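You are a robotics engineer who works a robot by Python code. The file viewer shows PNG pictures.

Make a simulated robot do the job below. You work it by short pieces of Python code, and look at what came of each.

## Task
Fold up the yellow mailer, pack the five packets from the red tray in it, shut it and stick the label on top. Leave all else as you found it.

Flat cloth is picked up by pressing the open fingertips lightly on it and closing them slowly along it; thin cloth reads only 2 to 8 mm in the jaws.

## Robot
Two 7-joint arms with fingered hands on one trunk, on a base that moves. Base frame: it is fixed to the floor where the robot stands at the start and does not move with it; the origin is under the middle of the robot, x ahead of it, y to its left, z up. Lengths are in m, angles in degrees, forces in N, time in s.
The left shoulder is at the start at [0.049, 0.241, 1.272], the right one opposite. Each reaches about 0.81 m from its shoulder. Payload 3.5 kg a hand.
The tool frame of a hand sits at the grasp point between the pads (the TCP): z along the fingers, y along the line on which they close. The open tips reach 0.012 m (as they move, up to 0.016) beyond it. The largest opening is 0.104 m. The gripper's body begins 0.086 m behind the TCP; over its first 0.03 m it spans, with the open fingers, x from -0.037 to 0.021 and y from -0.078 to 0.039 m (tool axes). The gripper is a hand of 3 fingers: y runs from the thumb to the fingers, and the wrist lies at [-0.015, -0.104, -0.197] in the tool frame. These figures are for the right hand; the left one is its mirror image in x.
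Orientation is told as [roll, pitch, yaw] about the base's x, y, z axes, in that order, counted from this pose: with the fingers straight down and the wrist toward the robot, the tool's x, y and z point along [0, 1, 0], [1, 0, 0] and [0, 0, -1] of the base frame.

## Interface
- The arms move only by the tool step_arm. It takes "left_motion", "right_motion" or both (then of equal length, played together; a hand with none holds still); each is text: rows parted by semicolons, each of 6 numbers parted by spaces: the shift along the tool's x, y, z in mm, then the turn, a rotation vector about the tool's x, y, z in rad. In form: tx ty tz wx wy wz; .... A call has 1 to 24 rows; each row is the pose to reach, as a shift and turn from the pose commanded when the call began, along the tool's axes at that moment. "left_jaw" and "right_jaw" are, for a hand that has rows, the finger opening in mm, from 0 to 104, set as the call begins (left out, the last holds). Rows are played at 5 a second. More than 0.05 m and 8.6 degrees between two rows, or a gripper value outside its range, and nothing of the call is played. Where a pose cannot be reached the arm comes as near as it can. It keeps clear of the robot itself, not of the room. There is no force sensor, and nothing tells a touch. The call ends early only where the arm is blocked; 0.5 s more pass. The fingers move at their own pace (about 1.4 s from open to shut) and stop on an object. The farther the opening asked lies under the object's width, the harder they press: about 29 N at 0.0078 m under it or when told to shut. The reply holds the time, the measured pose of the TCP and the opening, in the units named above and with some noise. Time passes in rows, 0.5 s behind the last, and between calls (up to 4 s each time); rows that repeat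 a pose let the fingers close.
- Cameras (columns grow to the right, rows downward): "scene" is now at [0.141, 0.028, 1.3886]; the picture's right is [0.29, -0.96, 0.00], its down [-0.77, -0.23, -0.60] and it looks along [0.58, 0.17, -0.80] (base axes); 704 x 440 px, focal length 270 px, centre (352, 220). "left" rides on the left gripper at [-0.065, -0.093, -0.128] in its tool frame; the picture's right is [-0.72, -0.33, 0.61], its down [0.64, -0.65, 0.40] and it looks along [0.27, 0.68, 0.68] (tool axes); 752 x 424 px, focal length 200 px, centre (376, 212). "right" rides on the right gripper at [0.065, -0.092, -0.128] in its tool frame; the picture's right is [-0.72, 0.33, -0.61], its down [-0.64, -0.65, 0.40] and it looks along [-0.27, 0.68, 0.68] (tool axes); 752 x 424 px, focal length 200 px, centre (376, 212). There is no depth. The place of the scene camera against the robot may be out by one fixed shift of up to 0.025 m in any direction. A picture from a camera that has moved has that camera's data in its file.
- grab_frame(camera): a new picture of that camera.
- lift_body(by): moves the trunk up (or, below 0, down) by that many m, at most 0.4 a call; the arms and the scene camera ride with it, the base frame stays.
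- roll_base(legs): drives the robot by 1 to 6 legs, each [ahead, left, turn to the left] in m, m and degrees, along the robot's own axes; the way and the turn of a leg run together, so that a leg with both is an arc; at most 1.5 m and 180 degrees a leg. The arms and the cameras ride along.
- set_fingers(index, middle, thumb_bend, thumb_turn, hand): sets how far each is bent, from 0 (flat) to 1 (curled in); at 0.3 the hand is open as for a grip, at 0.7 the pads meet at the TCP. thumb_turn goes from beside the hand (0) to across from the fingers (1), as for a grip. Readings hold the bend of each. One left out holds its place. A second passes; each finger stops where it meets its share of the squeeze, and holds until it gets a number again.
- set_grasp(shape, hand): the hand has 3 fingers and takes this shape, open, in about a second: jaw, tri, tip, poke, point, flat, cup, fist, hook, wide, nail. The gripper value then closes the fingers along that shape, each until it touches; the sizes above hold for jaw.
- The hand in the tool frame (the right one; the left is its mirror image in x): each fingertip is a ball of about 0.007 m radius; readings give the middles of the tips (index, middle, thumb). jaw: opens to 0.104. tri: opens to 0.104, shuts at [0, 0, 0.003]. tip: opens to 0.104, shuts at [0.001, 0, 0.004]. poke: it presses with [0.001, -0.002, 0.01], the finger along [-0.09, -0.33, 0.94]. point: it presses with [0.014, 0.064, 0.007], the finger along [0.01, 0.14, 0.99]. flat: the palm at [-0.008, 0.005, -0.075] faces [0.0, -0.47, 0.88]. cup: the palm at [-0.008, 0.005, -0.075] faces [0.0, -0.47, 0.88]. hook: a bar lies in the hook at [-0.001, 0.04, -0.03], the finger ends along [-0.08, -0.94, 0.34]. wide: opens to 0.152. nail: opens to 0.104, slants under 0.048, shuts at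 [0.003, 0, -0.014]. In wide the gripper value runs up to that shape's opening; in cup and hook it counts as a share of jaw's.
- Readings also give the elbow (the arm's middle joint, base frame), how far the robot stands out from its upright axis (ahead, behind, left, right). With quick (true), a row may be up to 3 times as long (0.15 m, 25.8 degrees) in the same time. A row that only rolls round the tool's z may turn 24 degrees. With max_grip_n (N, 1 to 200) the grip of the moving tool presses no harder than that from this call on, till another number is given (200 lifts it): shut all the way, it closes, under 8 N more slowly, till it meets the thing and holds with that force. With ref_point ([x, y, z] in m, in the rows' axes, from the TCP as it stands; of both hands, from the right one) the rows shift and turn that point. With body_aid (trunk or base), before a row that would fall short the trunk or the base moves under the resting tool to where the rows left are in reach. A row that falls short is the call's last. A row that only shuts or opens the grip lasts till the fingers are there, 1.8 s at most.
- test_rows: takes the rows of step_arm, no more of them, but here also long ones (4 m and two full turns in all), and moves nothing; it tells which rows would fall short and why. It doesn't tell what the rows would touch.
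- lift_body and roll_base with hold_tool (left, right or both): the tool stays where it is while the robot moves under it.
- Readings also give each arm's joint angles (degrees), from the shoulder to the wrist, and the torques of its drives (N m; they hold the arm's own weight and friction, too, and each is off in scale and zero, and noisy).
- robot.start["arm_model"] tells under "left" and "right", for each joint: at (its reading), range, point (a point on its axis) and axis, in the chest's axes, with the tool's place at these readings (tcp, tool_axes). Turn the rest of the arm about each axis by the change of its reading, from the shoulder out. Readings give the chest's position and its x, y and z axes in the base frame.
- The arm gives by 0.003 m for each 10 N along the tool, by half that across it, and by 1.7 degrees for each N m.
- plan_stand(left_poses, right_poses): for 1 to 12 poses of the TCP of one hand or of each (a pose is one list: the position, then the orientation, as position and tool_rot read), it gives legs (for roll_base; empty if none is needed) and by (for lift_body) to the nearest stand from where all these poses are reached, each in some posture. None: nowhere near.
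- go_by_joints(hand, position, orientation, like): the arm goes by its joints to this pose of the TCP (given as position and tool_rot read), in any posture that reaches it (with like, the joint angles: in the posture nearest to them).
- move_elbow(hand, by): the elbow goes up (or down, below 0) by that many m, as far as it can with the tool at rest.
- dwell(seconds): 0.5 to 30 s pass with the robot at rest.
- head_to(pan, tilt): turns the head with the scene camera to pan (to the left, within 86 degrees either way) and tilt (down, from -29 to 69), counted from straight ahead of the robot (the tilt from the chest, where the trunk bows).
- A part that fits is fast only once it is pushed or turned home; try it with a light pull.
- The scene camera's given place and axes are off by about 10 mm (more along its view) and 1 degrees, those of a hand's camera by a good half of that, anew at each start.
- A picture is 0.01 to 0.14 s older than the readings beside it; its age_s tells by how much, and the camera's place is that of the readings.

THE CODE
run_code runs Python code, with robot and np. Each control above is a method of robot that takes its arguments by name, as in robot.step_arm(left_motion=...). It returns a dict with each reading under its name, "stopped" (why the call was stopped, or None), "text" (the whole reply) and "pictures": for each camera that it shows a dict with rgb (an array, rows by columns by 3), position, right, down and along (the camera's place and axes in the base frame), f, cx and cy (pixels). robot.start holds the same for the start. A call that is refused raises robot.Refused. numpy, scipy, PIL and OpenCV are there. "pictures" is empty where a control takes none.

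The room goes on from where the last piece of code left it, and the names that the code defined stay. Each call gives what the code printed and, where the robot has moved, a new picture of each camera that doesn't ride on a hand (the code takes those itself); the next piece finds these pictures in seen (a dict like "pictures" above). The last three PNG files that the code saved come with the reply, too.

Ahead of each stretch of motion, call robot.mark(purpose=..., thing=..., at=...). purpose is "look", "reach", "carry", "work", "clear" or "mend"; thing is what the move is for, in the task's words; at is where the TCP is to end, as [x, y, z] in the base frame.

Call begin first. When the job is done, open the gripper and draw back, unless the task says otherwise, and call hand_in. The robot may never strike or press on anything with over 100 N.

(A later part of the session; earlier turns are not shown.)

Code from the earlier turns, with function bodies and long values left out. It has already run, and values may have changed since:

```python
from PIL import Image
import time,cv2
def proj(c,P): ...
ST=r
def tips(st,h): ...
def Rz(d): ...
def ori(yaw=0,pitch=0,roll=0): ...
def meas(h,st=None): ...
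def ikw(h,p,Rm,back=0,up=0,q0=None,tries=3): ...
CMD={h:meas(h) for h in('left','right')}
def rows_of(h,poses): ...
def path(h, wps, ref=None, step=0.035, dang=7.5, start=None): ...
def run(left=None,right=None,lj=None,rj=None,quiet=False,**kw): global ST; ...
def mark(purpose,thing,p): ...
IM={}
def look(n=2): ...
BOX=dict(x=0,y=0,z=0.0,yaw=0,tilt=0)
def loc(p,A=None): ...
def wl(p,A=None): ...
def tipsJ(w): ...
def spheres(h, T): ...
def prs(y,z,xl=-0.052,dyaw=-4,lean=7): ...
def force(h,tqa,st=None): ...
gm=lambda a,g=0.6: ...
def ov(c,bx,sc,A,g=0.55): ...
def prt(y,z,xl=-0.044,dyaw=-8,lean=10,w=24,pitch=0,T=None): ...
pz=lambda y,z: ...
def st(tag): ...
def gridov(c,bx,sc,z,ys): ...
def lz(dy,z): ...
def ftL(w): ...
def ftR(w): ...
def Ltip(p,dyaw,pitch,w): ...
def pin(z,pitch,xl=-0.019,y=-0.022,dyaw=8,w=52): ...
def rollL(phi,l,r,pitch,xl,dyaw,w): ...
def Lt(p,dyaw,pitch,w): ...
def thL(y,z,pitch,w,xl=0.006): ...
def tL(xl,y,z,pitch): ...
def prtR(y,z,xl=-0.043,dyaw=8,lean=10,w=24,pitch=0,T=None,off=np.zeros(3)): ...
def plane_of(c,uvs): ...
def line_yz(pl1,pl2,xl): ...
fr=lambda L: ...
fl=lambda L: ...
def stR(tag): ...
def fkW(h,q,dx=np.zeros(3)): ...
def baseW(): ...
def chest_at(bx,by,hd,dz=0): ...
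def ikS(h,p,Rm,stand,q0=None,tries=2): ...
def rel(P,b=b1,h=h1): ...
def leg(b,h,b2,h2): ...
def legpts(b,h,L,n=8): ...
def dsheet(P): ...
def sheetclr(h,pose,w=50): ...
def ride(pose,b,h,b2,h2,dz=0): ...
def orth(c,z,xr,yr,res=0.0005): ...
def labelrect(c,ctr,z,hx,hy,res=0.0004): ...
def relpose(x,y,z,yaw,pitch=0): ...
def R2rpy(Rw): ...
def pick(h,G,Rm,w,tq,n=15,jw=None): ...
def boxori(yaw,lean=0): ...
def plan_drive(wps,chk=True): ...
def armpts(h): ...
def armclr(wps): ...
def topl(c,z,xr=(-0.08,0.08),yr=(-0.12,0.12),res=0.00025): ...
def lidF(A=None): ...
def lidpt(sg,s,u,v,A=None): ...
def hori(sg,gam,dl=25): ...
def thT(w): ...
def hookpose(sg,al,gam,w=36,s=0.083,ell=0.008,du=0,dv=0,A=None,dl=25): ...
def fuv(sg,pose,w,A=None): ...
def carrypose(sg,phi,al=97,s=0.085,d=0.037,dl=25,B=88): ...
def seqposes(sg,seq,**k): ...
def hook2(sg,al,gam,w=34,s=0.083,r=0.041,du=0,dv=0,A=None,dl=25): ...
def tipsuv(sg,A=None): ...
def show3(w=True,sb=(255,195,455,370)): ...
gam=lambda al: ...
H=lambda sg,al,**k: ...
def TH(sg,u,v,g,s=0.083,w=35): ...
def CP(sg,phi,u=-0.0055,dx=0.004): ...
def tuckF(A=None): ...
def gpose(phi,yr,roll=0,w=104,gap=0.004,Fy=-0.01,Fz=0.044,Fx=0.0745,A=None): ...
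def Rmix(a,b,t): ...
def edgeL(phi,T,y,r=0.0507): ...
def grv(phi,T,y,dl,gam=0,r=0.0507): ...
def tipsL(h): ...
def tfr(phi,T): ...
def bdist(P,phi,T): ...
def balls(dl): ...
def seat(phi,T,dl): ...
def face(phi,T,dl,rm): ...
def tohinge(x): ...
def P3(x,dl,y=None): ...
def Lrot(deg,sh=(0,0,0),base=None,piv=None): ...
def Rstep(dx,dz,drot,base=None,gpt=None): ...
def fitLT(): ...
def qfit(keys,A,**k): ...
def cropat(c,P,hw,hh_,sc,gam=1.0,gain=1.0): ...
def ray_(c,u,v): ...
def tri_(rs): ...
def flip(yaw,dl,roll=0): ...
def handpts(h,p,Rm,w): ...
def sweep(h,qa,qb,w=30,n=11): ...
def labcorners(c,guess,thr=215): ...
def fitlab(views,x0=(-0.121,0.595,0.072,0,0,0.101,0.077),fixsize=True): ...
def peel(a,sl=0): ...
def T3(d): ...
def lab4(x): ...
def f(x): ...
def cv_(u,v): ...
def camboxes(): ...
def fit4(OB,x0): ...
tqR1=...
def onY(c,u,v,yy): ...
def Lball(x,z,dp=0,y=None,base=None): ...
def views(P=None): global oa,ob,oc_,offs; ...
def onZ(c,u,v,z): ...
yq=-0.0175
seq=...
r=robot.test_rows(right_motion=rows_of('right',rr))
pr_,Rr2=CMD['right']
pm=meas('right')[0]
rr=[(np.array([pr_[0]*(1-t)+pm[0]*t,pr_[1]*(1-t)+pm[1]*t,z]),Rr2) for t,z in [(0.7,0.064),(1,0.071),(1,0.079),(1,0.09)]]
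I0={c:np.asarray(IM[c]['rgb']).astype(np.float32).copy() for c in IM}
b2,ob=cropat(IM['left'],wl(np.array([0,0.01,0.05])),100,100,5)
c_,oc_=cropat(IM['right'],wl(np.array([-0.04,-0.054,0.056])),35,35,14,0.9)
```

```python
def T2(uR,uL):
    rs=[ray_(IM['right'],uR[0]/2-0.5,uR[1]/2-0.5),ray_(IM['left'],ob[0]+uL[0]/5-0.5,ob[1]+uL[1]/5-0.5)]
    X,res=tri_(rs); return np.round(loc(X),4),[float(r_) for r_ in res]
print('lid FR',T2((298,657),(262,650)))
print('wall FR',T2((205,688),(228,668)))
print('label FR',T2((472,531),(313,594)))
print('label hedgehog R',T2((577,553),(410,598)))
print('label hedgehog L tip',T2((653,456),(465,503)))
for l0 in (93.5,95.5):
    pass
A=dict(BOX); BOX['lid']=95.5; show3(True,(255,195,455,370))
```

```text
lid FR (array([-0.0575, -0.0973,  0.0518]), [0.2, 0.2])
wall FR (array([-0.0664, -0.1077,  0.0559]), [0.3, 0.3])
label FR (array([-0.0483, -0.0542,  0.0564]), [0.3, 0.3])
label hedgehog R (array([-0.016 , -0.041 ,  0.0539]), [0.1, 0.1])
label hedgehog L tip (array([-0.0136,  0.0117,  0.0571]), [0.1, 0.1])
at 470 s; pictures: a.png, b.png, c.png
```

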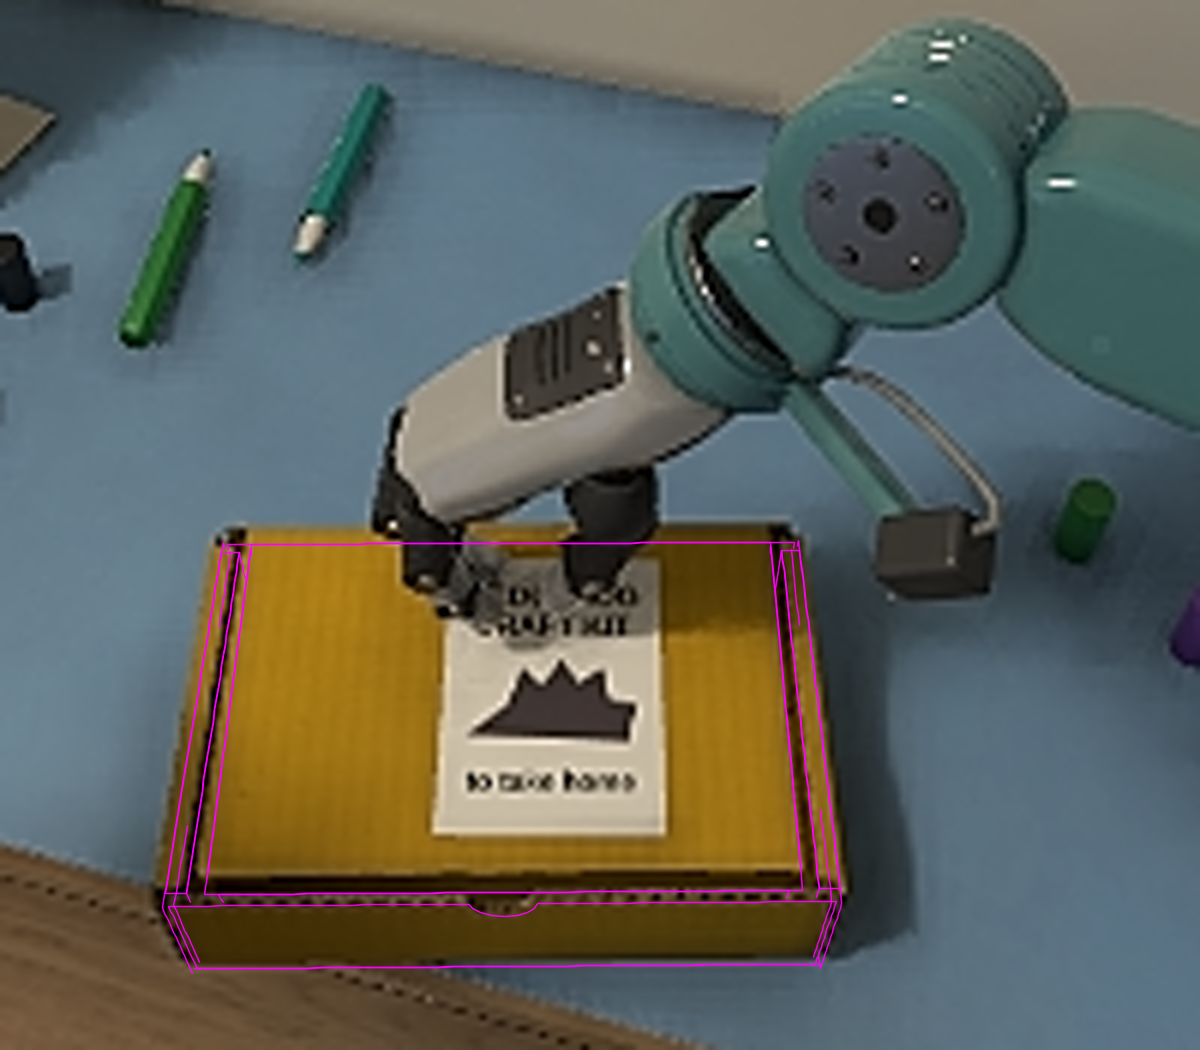

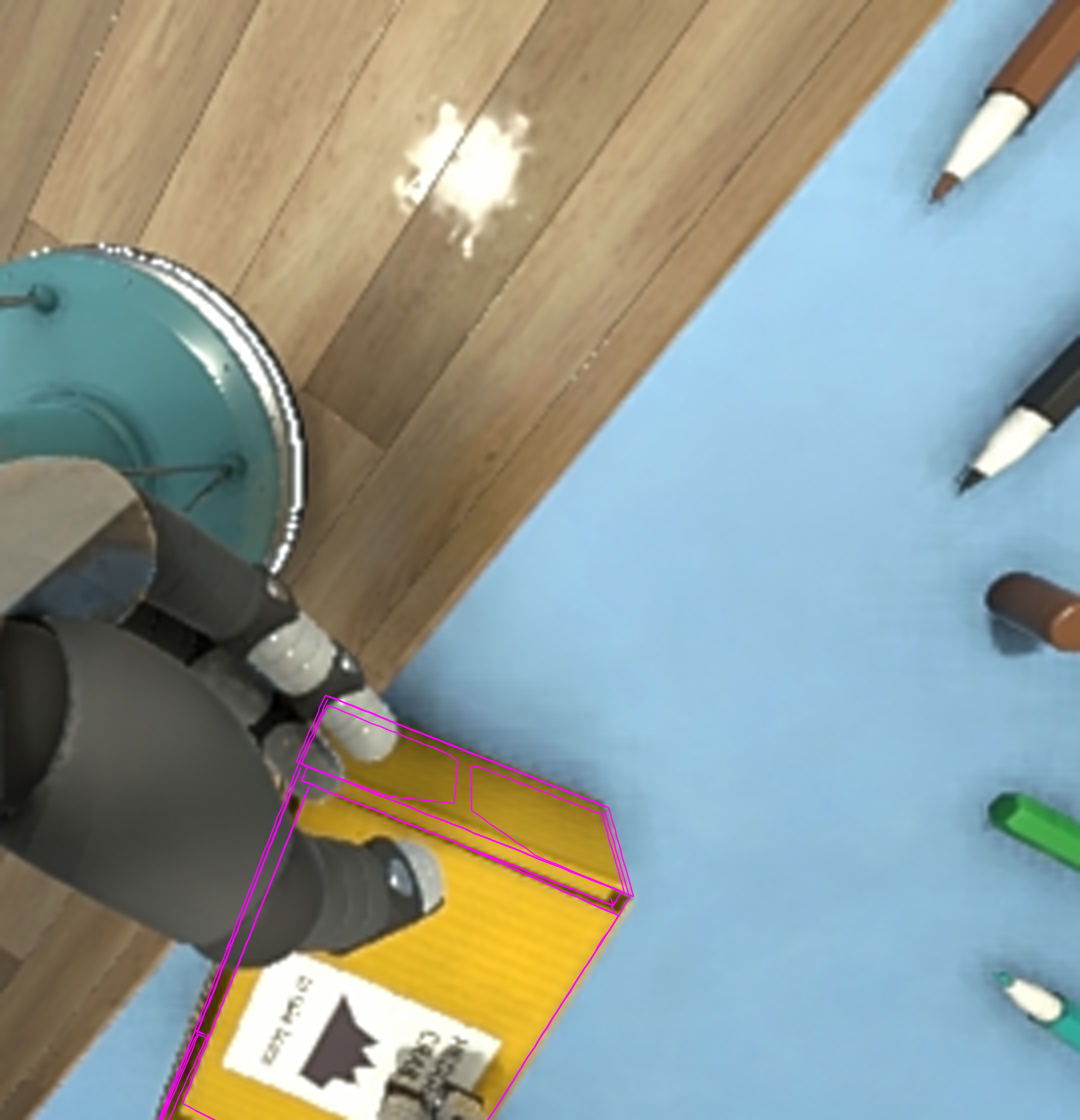

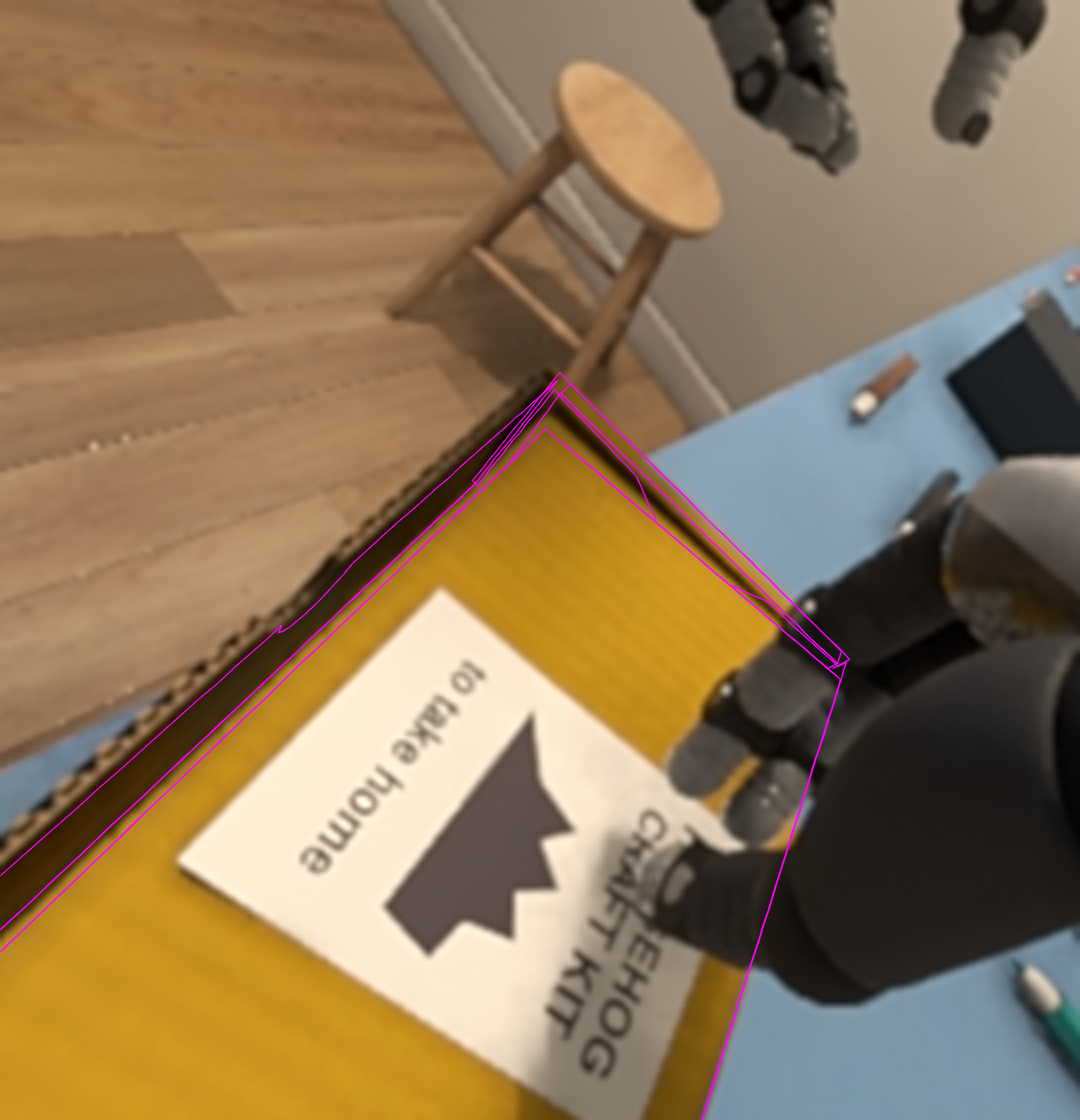

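```python
for B0_,F0_,x0_ in [(89,89.5,-0.0665),(86,88,-0.0665),(84,89,-0.068),(86,86,-0.065)]:
    A=dict(BOX); A.update(B=B0_,F=F0_,x=x0_,lid=183.5-B0_)
    qfit(['x','y','yaw','B','F'],A,span=0.4); 
    print({k:round(float(A[k]),4) for k in ['x','y','yaw','B','F','lid']})
pts_={'BLtop':[0.064,0.104,0.0585],'FRtop':[-0.064,-0.104,0.0585],'BRtop':[0.064,-0.104,0.0585],'FLtop':[-0.064,0.104,0.0585]}
a_,o1=cropat(IM['left'],wl(np.array([0.04,0.104,0.035])),36,36,14); a_.save('a.png')
b2,o2=cropat(IM['right'],wl(np.array([-0.055,-0.1,0.0585])),60,60,8); b2.save('b.png')
c_,o3=cropat(IM['scene'],wl(np.array([0,0,0.04])),66,48,9); c_.save('c.png')
print(o1,o2,o3)
```

```text
{'x': -0.0668, 'y': 0.0077, 'yaw': 14.525, 'B': 88.55, 'F': 88.75, 'lid': 94.5}
{'x': -0.0661, 'y': 0.0077, 'yaw': 14.98, 'B': 84.8, 'F': 87.7, 'lid': 97.5}
{'x': -0.0652, 'y': 0.0082, 'yaw': 14.805, 'B': 81.6, 'F': 87.5, 'lid': 99.5}
{'x': -0.0664, 'y': 0.0077, 'yaw': 15.155, 'B': 84.8, 'F': 88.1, 'lid': 97.5}
(393, 223, 14) (87, 276, 8) (273, 269, 9)
at 470 s; pictures: a.png, b.png, c.png
```

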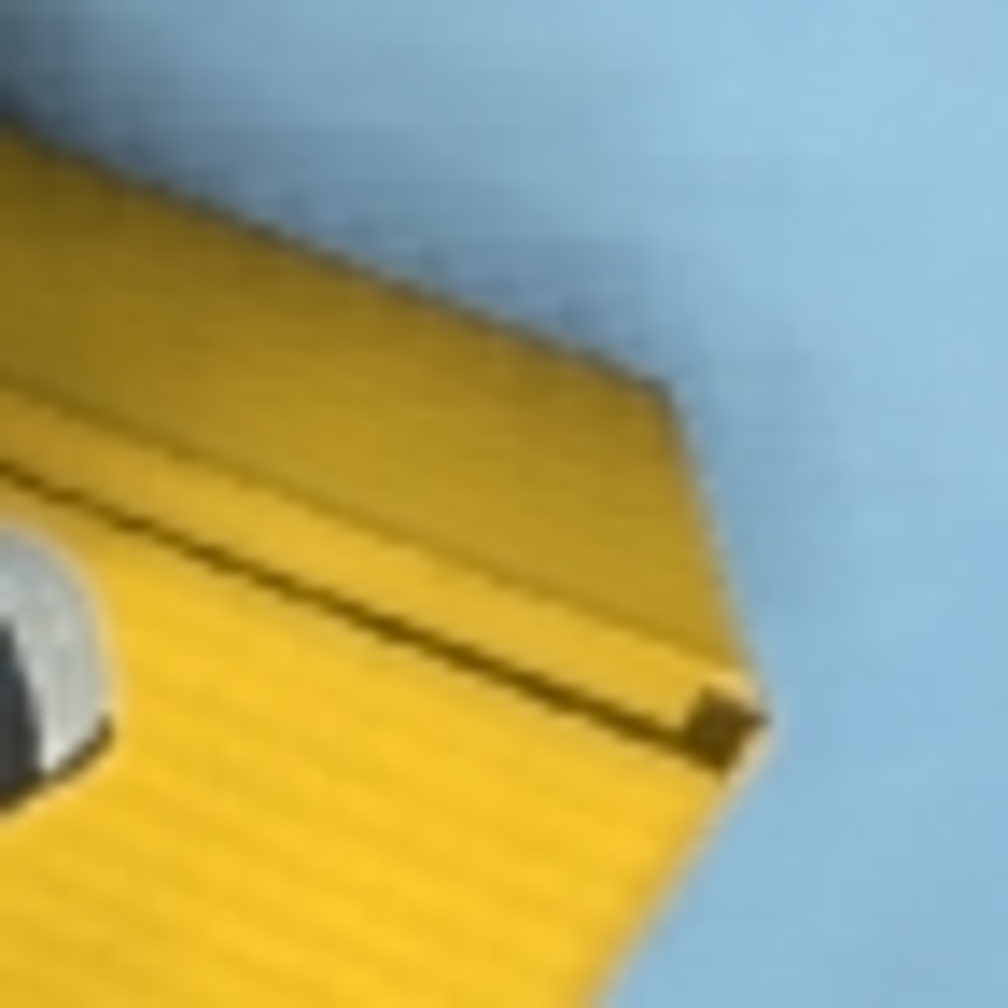

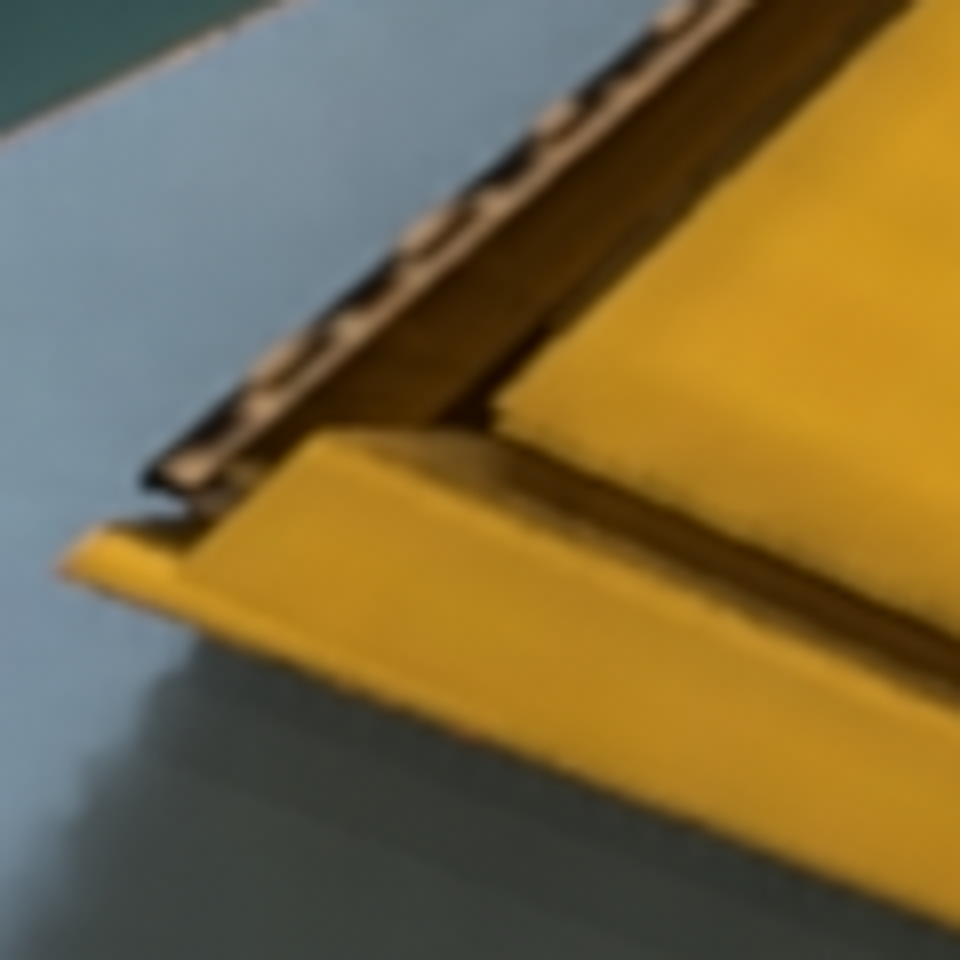

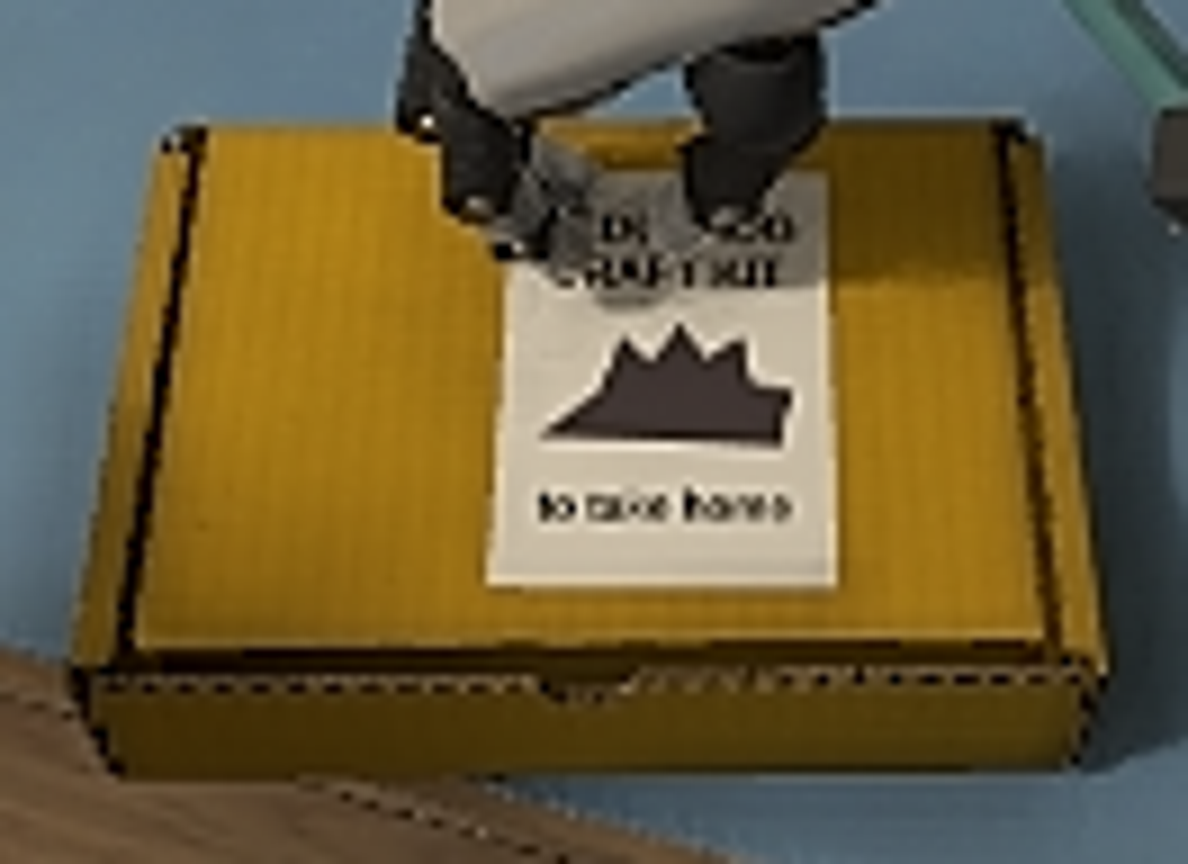

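```python
import inspect
print(BOX)
print(meas('right'))
print(CMD['right'])
```

```text
{'x': -0.06650000000000002, 'y': 0.008000000000000002, 'z': 0.0, 'yaw': 14.595000000000008, 'tilt': 0, 'B': 89.0, 'lid': 95.5, 'DL': 88, 'DR': 88, 'EBL': 90, 'EBR': 90, 'F': 89.55, 'EFL': 90, 'EFR': 90, 'OR': 90.0, 'SR': 90, 'IR': 90, 'OL': 90, 'SL': 90, 'IL': 90, 'T': 90}
(array([-0.0424,  0.0067,  0.0909]), array([[-0.9692, -0.2453,  0.0224],
       [-0.2447,  0.9693,  0.0255],
       [-0.0279,  0.0192, -0.9994]]))
(array([-0.0415,  0.0075,  0.09  ]), array([[-0.9702, -0.2414,  0.0211],
       [-0.2409,  0.9703,  0.0237],
       [-0.0262,  0.0179, -0.9995]]))
at 470 s; pictures: none, as the robot has not moved
```

```python
views()
print(tipsL('right').round(4), tipsL('left').round(4))
print(ST['right_opening'] if 'right_opening' in ST else [k for k in ST])
print(force('right',tqR1))
```

```text
[[ 0.017   0.0046  0.0866]
 [ 0.0345  0.005   0.0878]
 [ 0.0225 -0.0198  0.0874]] [[-0.0515  0.1734  0.1408]
 [-0.0598  0.1577  0.1416]
 [-0.0351  0.1615  0.1713]]
['stopped', 'text', 't', 'left_position', 'left_tool_rot', 'left_gripper_width', 'left_shape', 'left_bend', 'left_fingertips', 'left_joint angles', 'left_joint torques', 'left_elbow', 'right_position', 'right_tool_rot', 'right_gripper_width', 'right_shape', 'right_bend', 'right_fingertips', 'right_joint angles', 'right_joint torques', 'right_elbow', "right joints allow a turn about the tool's z of", 'trunk travel left (down, up)', 'robot x, y, heading', 'stands out', 'chest position', 'chest axes', 'head pan, tilt', 'pictures']
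[ 0.   2.3 -2.7]
at 470 s; pictures: a.png, b.png, c.png
```

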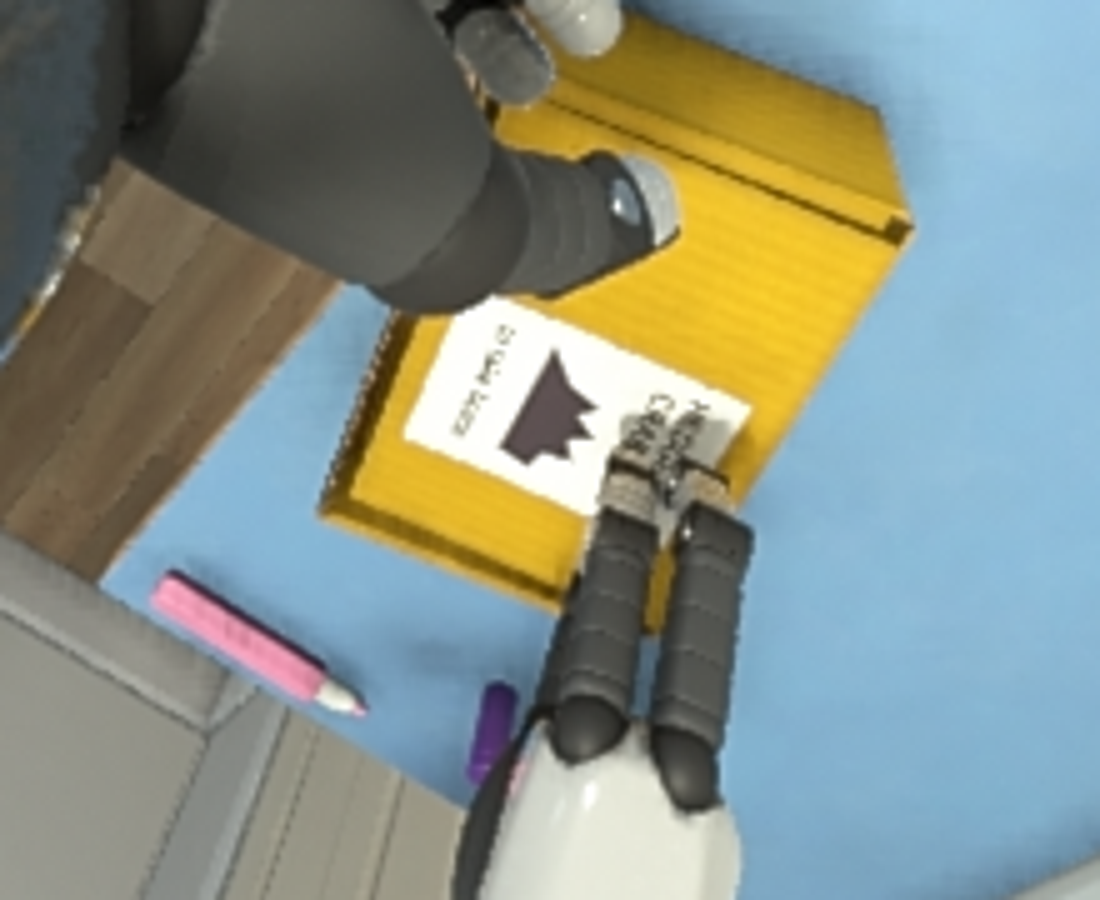

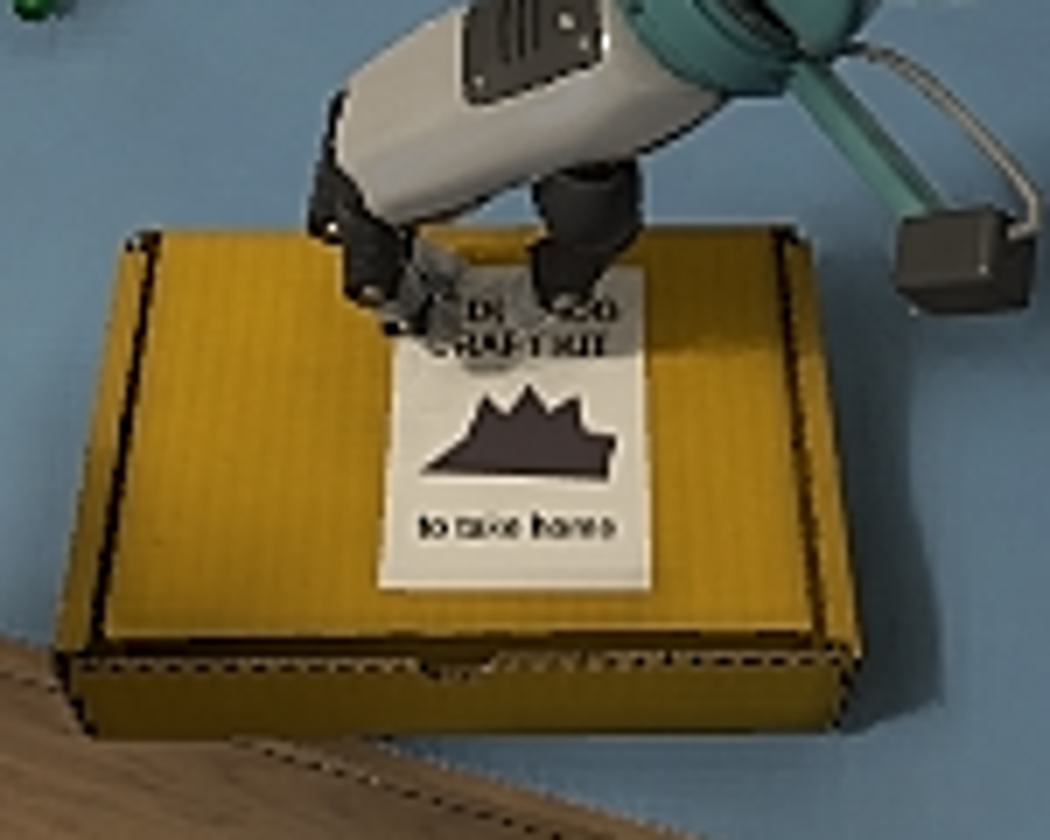

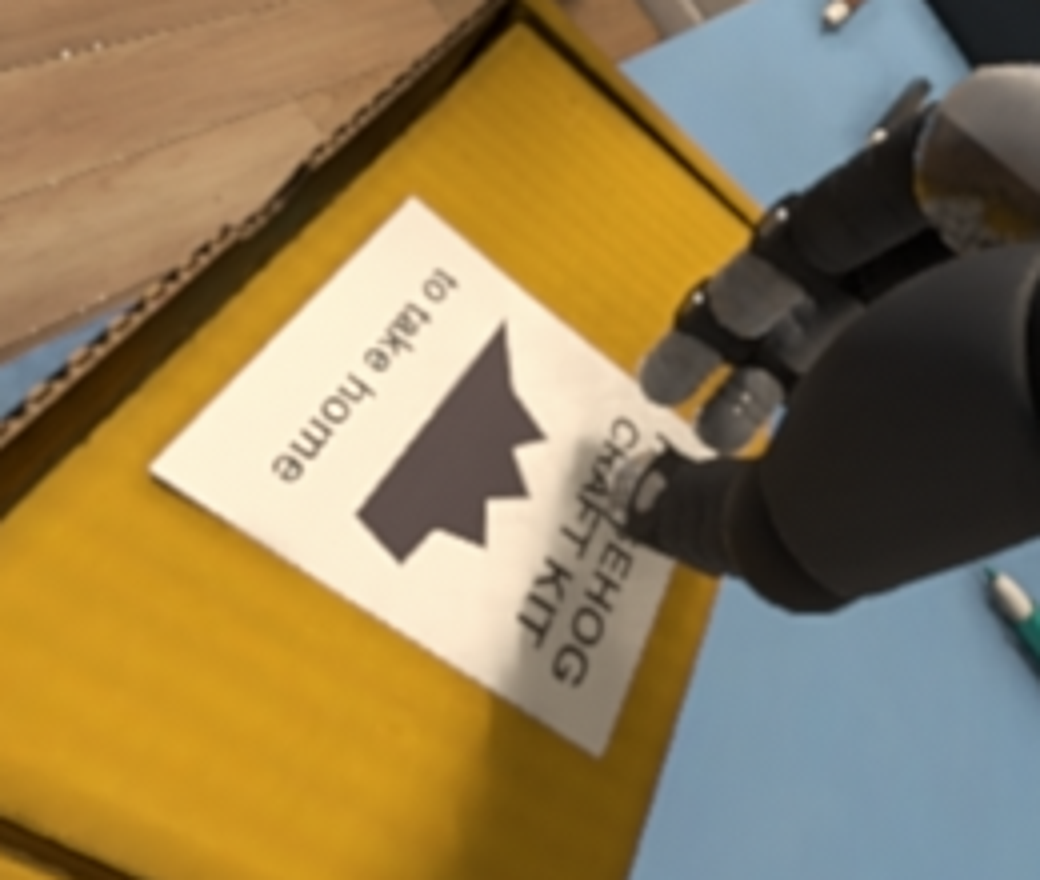

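```python
Rr=CMD['right'][1]
pA=wl([-0.036,-0.017,0.080]);pB=wl([-0.036,-0.017,0.069]);pC=wl([-0.036,-0.017,0.060])
P=path('right',[(pA,Rr,0.022),(pB,Rr,0.011),(pC,Rr,0.003)])+[(pC,Rr)]*2
print(len(P), robot.test_rows(right_motion=rows_of('right',P))['text'][:300])
mark('work','label',pC)
run(right=P)
print(loc(meas('right')[0]).round(4),force('right',tqR1),tipsL('right').round(4))
views()
```

```text
9 every row is in reach
right fingertips at the last pose, as now bent (base frame): [[0.534, 0.039, 0.858], [0.549, 0.048, 0.859], [0.552, 0.021, 0.859]]
t 472.3
right p [-0.0993 -0.0161  0.0666] err mm [-2.2  1.4  6.6] deg [-0.2 -0.2  0.2] w 0.011 bend [0.66, 0.66, 0.66, 1.0] 
   q [51.8, 26.4, -74.9, 98.5, 67.3, -54.4, -28.1] tq [6.96, -0.06, 0.51, 1.29, -0.47, 0.13, -0.04] 
   tips [[-0.1081, -0.0061, 0.0622], [-0.0912, -0.0013, 0.0634], [-0.0955, -0.0294, 0.0634]]
[-0.0378 -0.0151  0.0666] [ -1.1   5.1 -17.6] [[-0.0438 -0.0032  0.0622]
 [-0.0262 -0.0028  0.0634]
 [-0.0375 -0.0288  0.0634]]
at 472 s; pictures: scene, a.png, b.png, c.png
```

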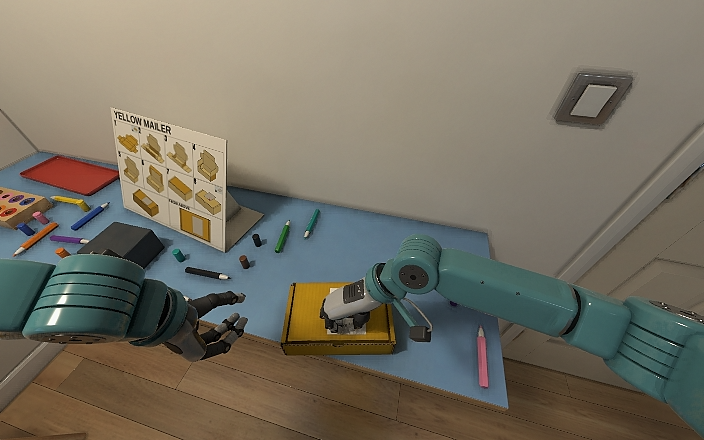

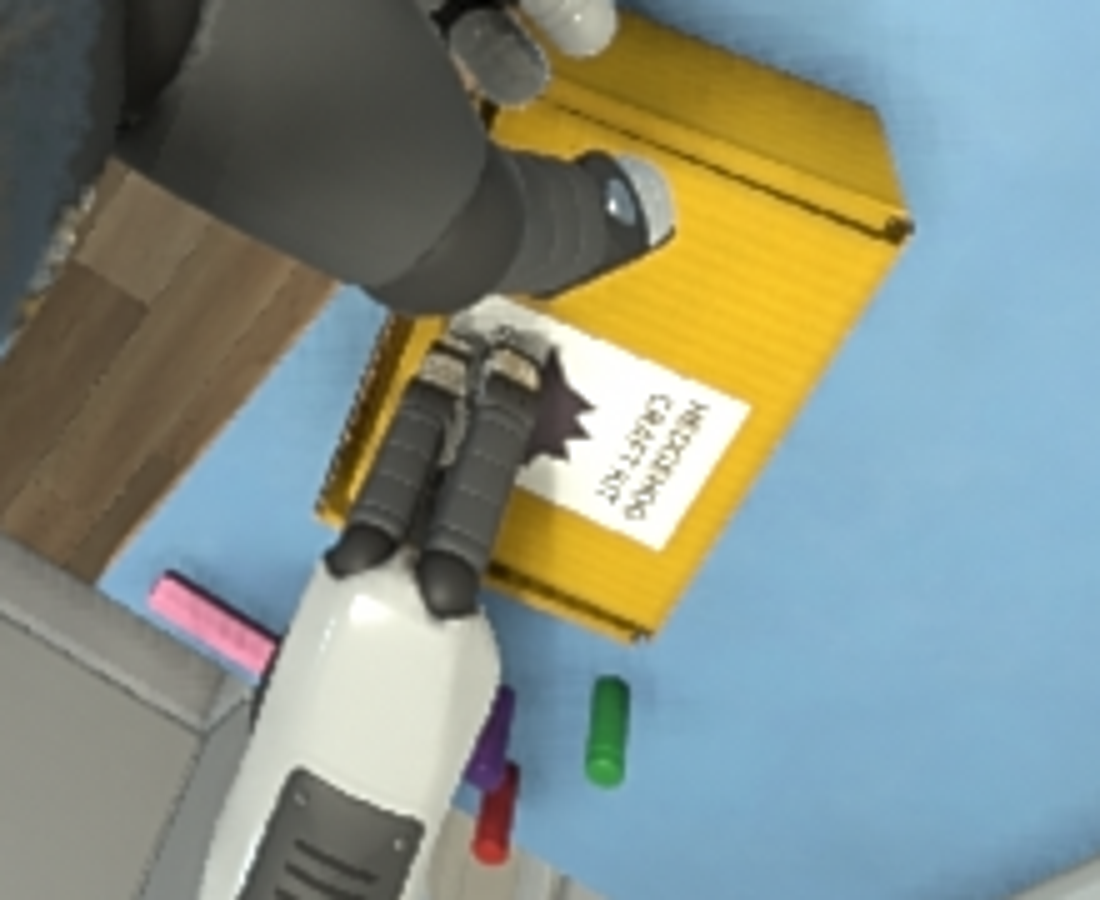

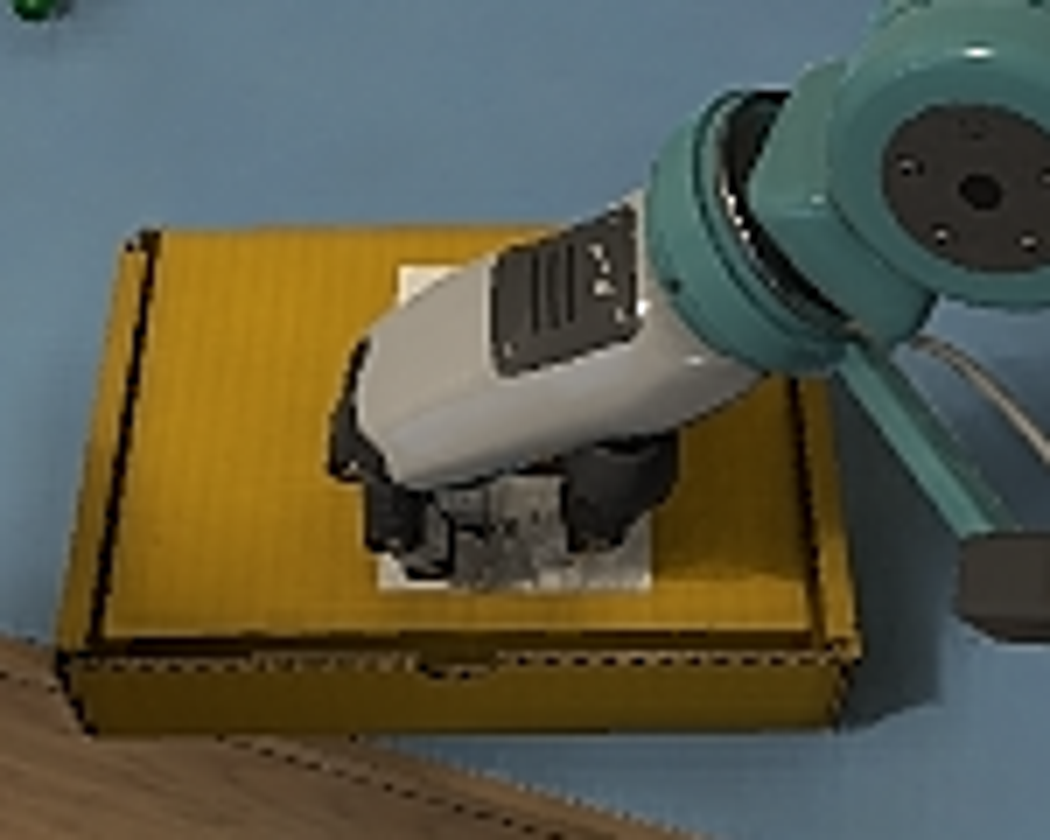

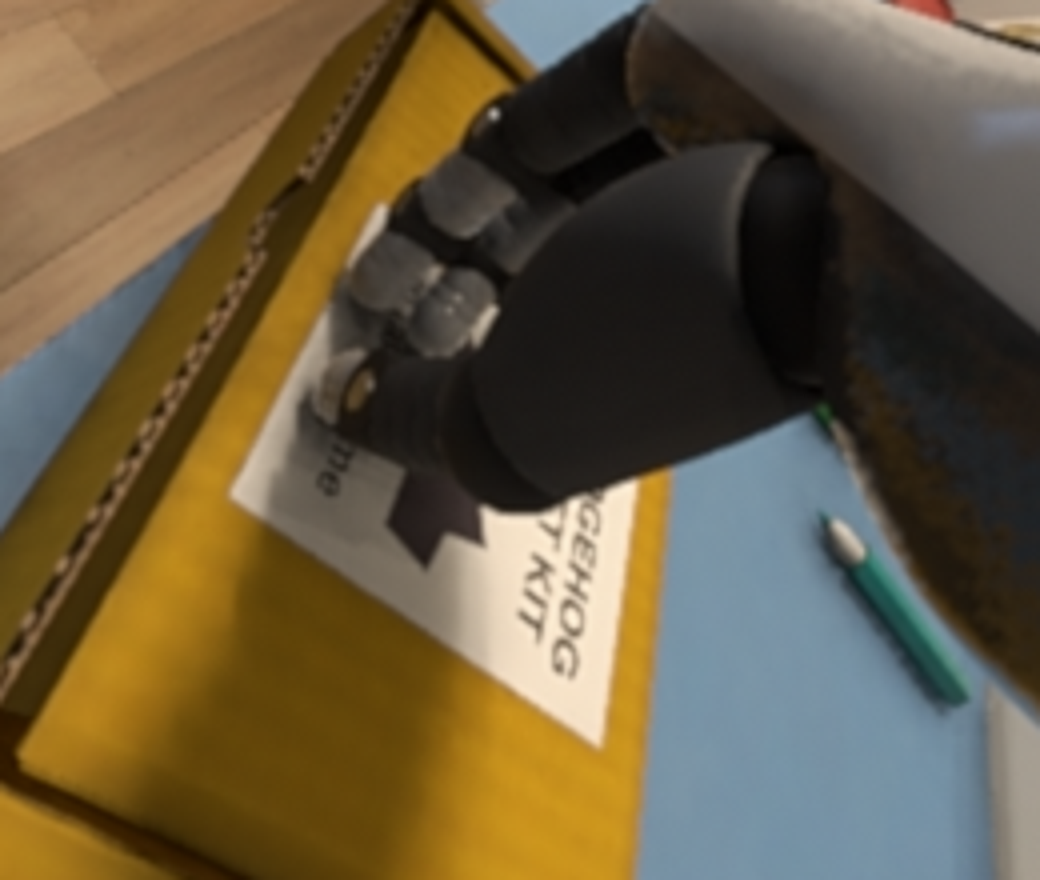

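```python
pU=wl([-0.036,-0.017,0.095])
P=path('right',[(wl([-0.036,-0.017,0.070]),Rr,0.005),(pU,Rr,0.013)])
mark('clear','label',pU)
run(right=P)
views()
```

```text
t 473.5
right p [-0.0979 -0.017   0.0953] err mm [-0.8  0.5  0.3] deg [0.2 0.  0.2] w 0.0104 bend [0.66, 0.66, 0.66, 1.0] 
   q [53.8, 27.4, -73.6, 102.5, 68.1, -57.2, -25.2] tq [11.88, -0.81, 4.55, 3.74, 0.32, 0.55, 0.08] 
   tips [[-0.1067, -0.0069, 0.091], [-0.0898, -0.0022, 0.0922], [-0.0931, -0.0298, 0.0923]]
at 474 s; pictures: scene, a.png, b.png, c.png
```

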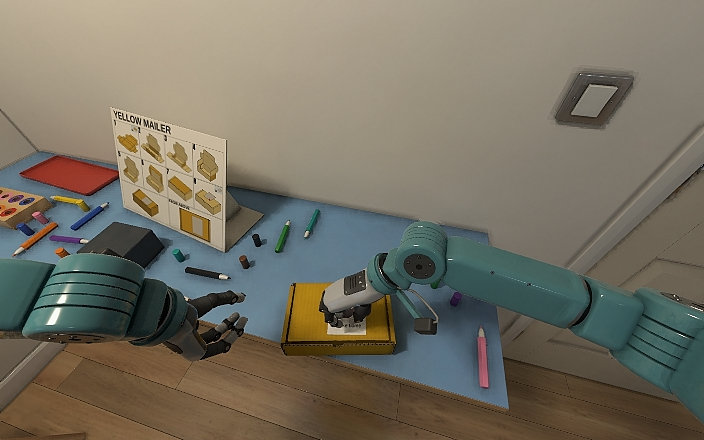

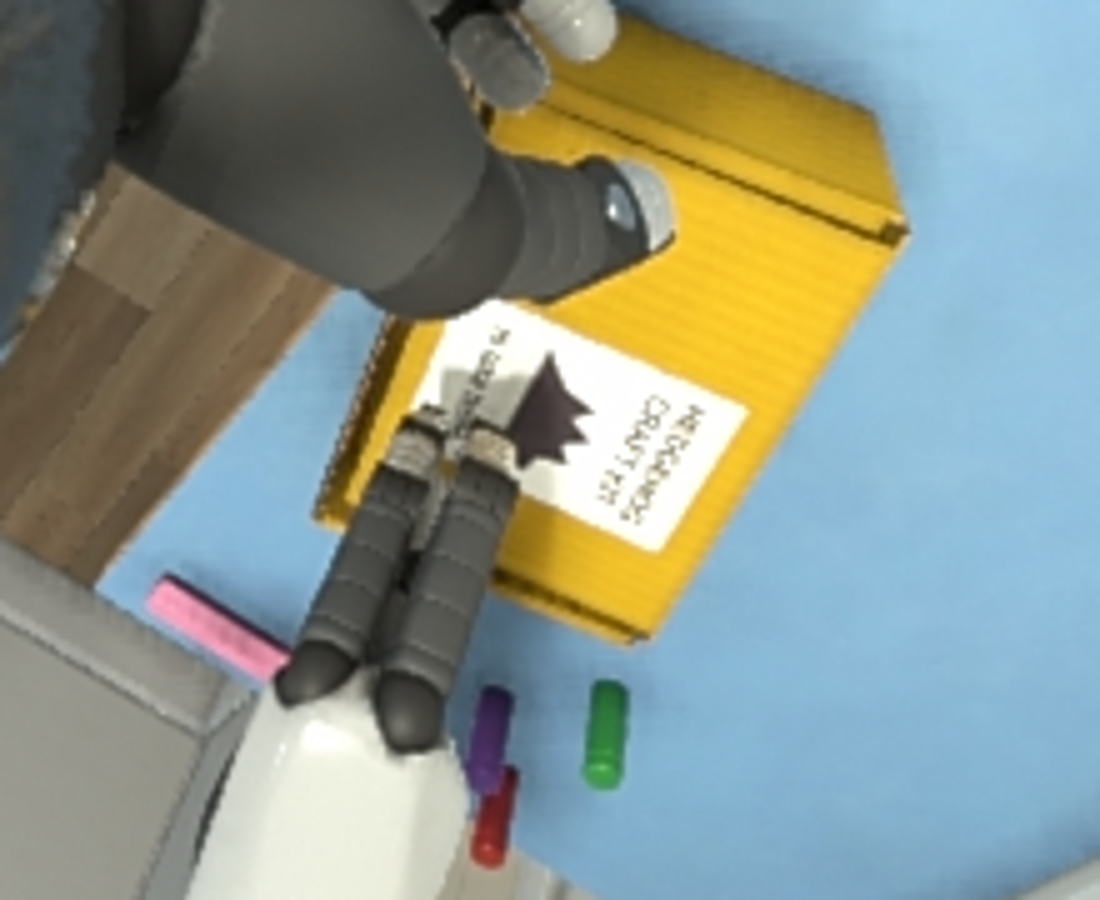

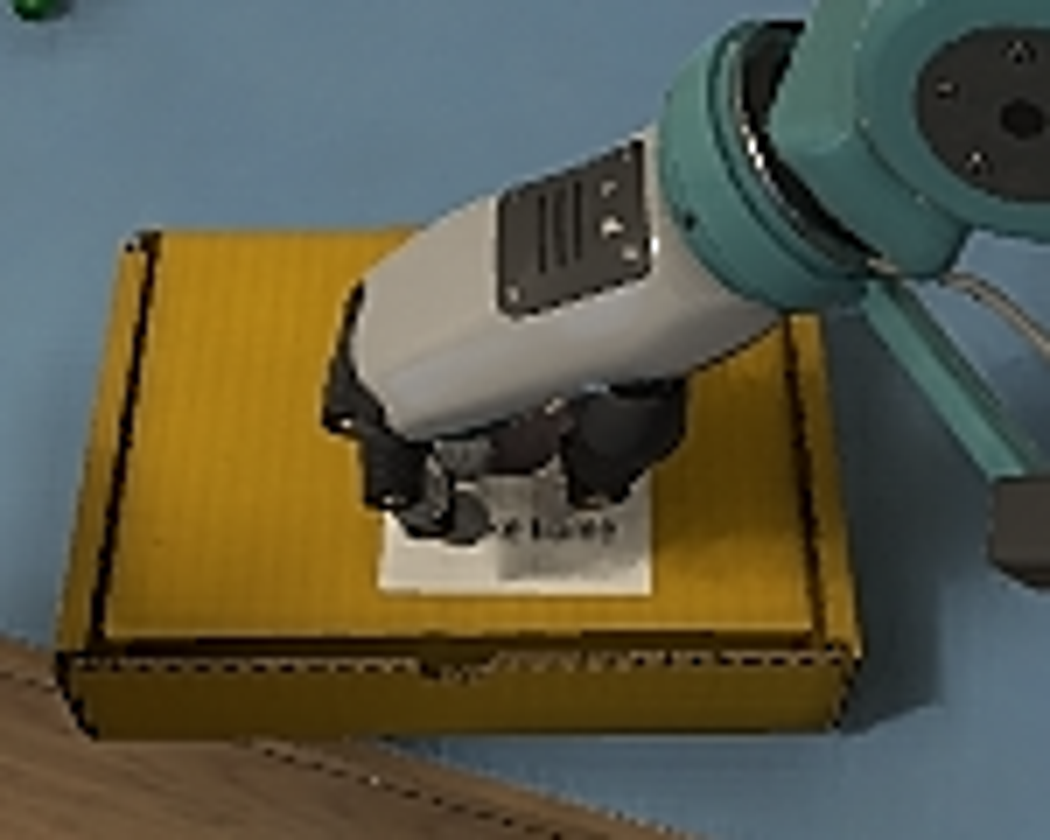

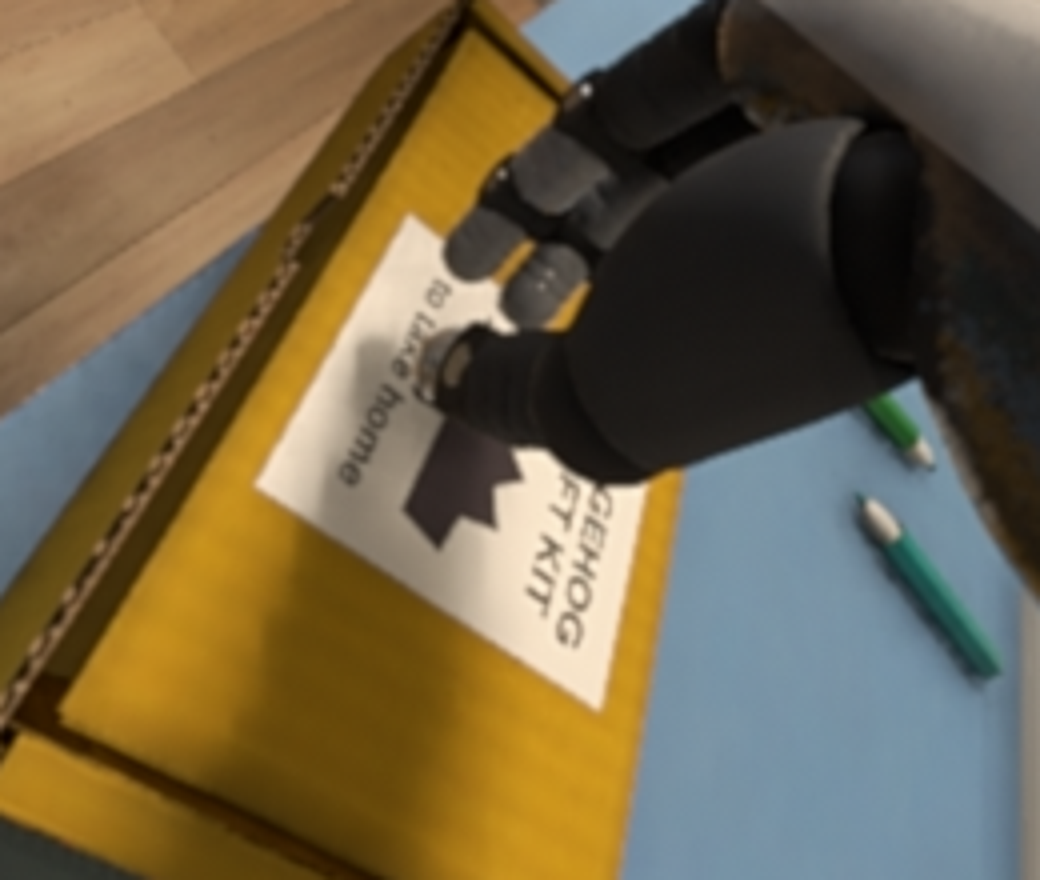

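```python
for cams in [('scene','left','right'),('scene',),('left',),('right',)]:
    A=dict(BOX);A['B']=86;A['lid']=98
    qfit(['x','y','yaw','B','F','lid'],A,span=0.5,cams=cams)
    print(cams,{k:round(float(A[k]),4) for k in ['x','y','yaw','B','F','lid']})
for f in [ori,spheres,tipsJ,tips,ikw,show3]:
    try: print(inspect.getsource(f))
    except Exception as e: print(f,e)
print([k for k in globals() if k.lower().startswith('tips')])
print(ST["right joints allow a turn about the tool's z of"], ST['right_fingertips'])
```

```text
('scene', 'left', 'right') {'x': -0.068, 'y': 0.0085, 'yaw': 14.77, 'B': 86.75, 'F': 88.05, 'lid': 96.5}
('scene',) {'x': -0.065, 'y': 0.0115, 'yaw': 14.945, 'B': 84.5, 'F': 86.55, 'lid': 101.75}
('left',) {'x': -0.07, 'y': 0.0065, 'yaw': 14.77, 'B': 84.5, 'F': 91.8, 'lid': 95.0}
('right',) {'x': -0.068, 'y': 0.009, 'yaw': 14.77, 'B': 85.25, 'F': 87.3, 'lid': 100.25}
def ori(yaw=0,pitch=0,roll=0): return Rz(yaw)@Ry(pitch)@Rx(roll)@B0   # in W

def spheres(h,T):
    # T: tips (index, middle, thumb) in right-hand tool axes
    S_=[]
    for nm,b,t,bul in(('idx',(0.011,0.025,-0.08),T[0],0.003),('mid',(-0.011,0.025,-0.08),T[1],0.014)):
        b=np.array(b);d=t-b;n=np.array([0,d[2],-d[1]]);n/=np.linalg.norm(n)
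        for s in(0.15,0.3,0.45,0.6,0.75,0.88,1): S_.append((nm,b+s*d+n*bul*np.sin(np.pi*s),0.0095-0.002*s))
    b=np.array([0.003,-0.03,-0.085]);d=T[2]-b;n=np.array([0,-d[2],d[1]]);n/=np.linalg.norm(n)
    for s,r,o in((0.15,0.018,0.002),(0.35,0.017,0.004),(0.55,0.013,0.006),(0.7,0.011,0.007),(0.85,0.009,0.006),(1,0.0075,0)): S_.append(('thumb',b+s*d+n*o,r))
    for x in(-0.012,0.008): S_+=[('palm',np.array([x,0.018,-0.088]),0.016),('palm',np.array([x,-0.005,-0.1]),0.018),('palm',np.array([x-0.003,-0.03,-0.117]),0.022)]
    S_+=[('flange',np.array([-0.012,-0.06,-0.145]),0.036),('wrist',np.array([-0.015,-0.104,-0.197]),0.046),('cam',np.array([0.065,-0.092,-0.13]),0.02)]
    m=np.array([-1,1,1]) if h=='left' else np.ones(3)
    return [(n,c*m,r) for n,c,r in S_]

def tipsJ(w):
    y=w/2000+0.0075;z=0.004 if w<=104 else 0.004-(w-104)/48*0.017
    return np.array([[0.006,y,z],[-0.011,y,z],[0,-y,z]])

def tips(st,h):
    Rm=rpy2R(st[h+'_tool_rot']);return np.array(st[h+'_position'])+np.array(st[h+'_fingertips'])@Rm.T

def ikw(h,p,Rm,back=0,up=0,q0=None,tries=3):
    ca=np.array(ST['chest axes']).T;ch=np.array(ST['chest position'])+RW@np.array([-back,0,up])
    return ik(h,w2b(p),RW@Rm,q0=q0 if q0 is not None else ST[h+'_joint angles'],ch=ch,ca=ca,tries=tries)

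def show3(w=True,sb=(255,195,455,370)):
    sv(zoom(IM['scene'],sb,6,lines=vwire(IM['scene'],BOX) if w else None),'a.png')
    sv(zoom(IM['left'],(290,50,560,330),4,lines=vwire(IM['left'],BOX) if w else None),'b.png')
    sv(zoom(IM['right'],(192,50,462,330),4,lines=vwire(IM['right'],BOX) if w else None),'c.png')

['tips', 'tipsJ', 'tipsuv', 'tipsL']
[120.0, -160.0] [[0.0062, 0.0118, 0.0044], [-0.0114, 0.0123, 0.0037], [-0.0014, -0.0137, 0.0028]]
at 474 s; pictures: none, as the robot has not moved
```

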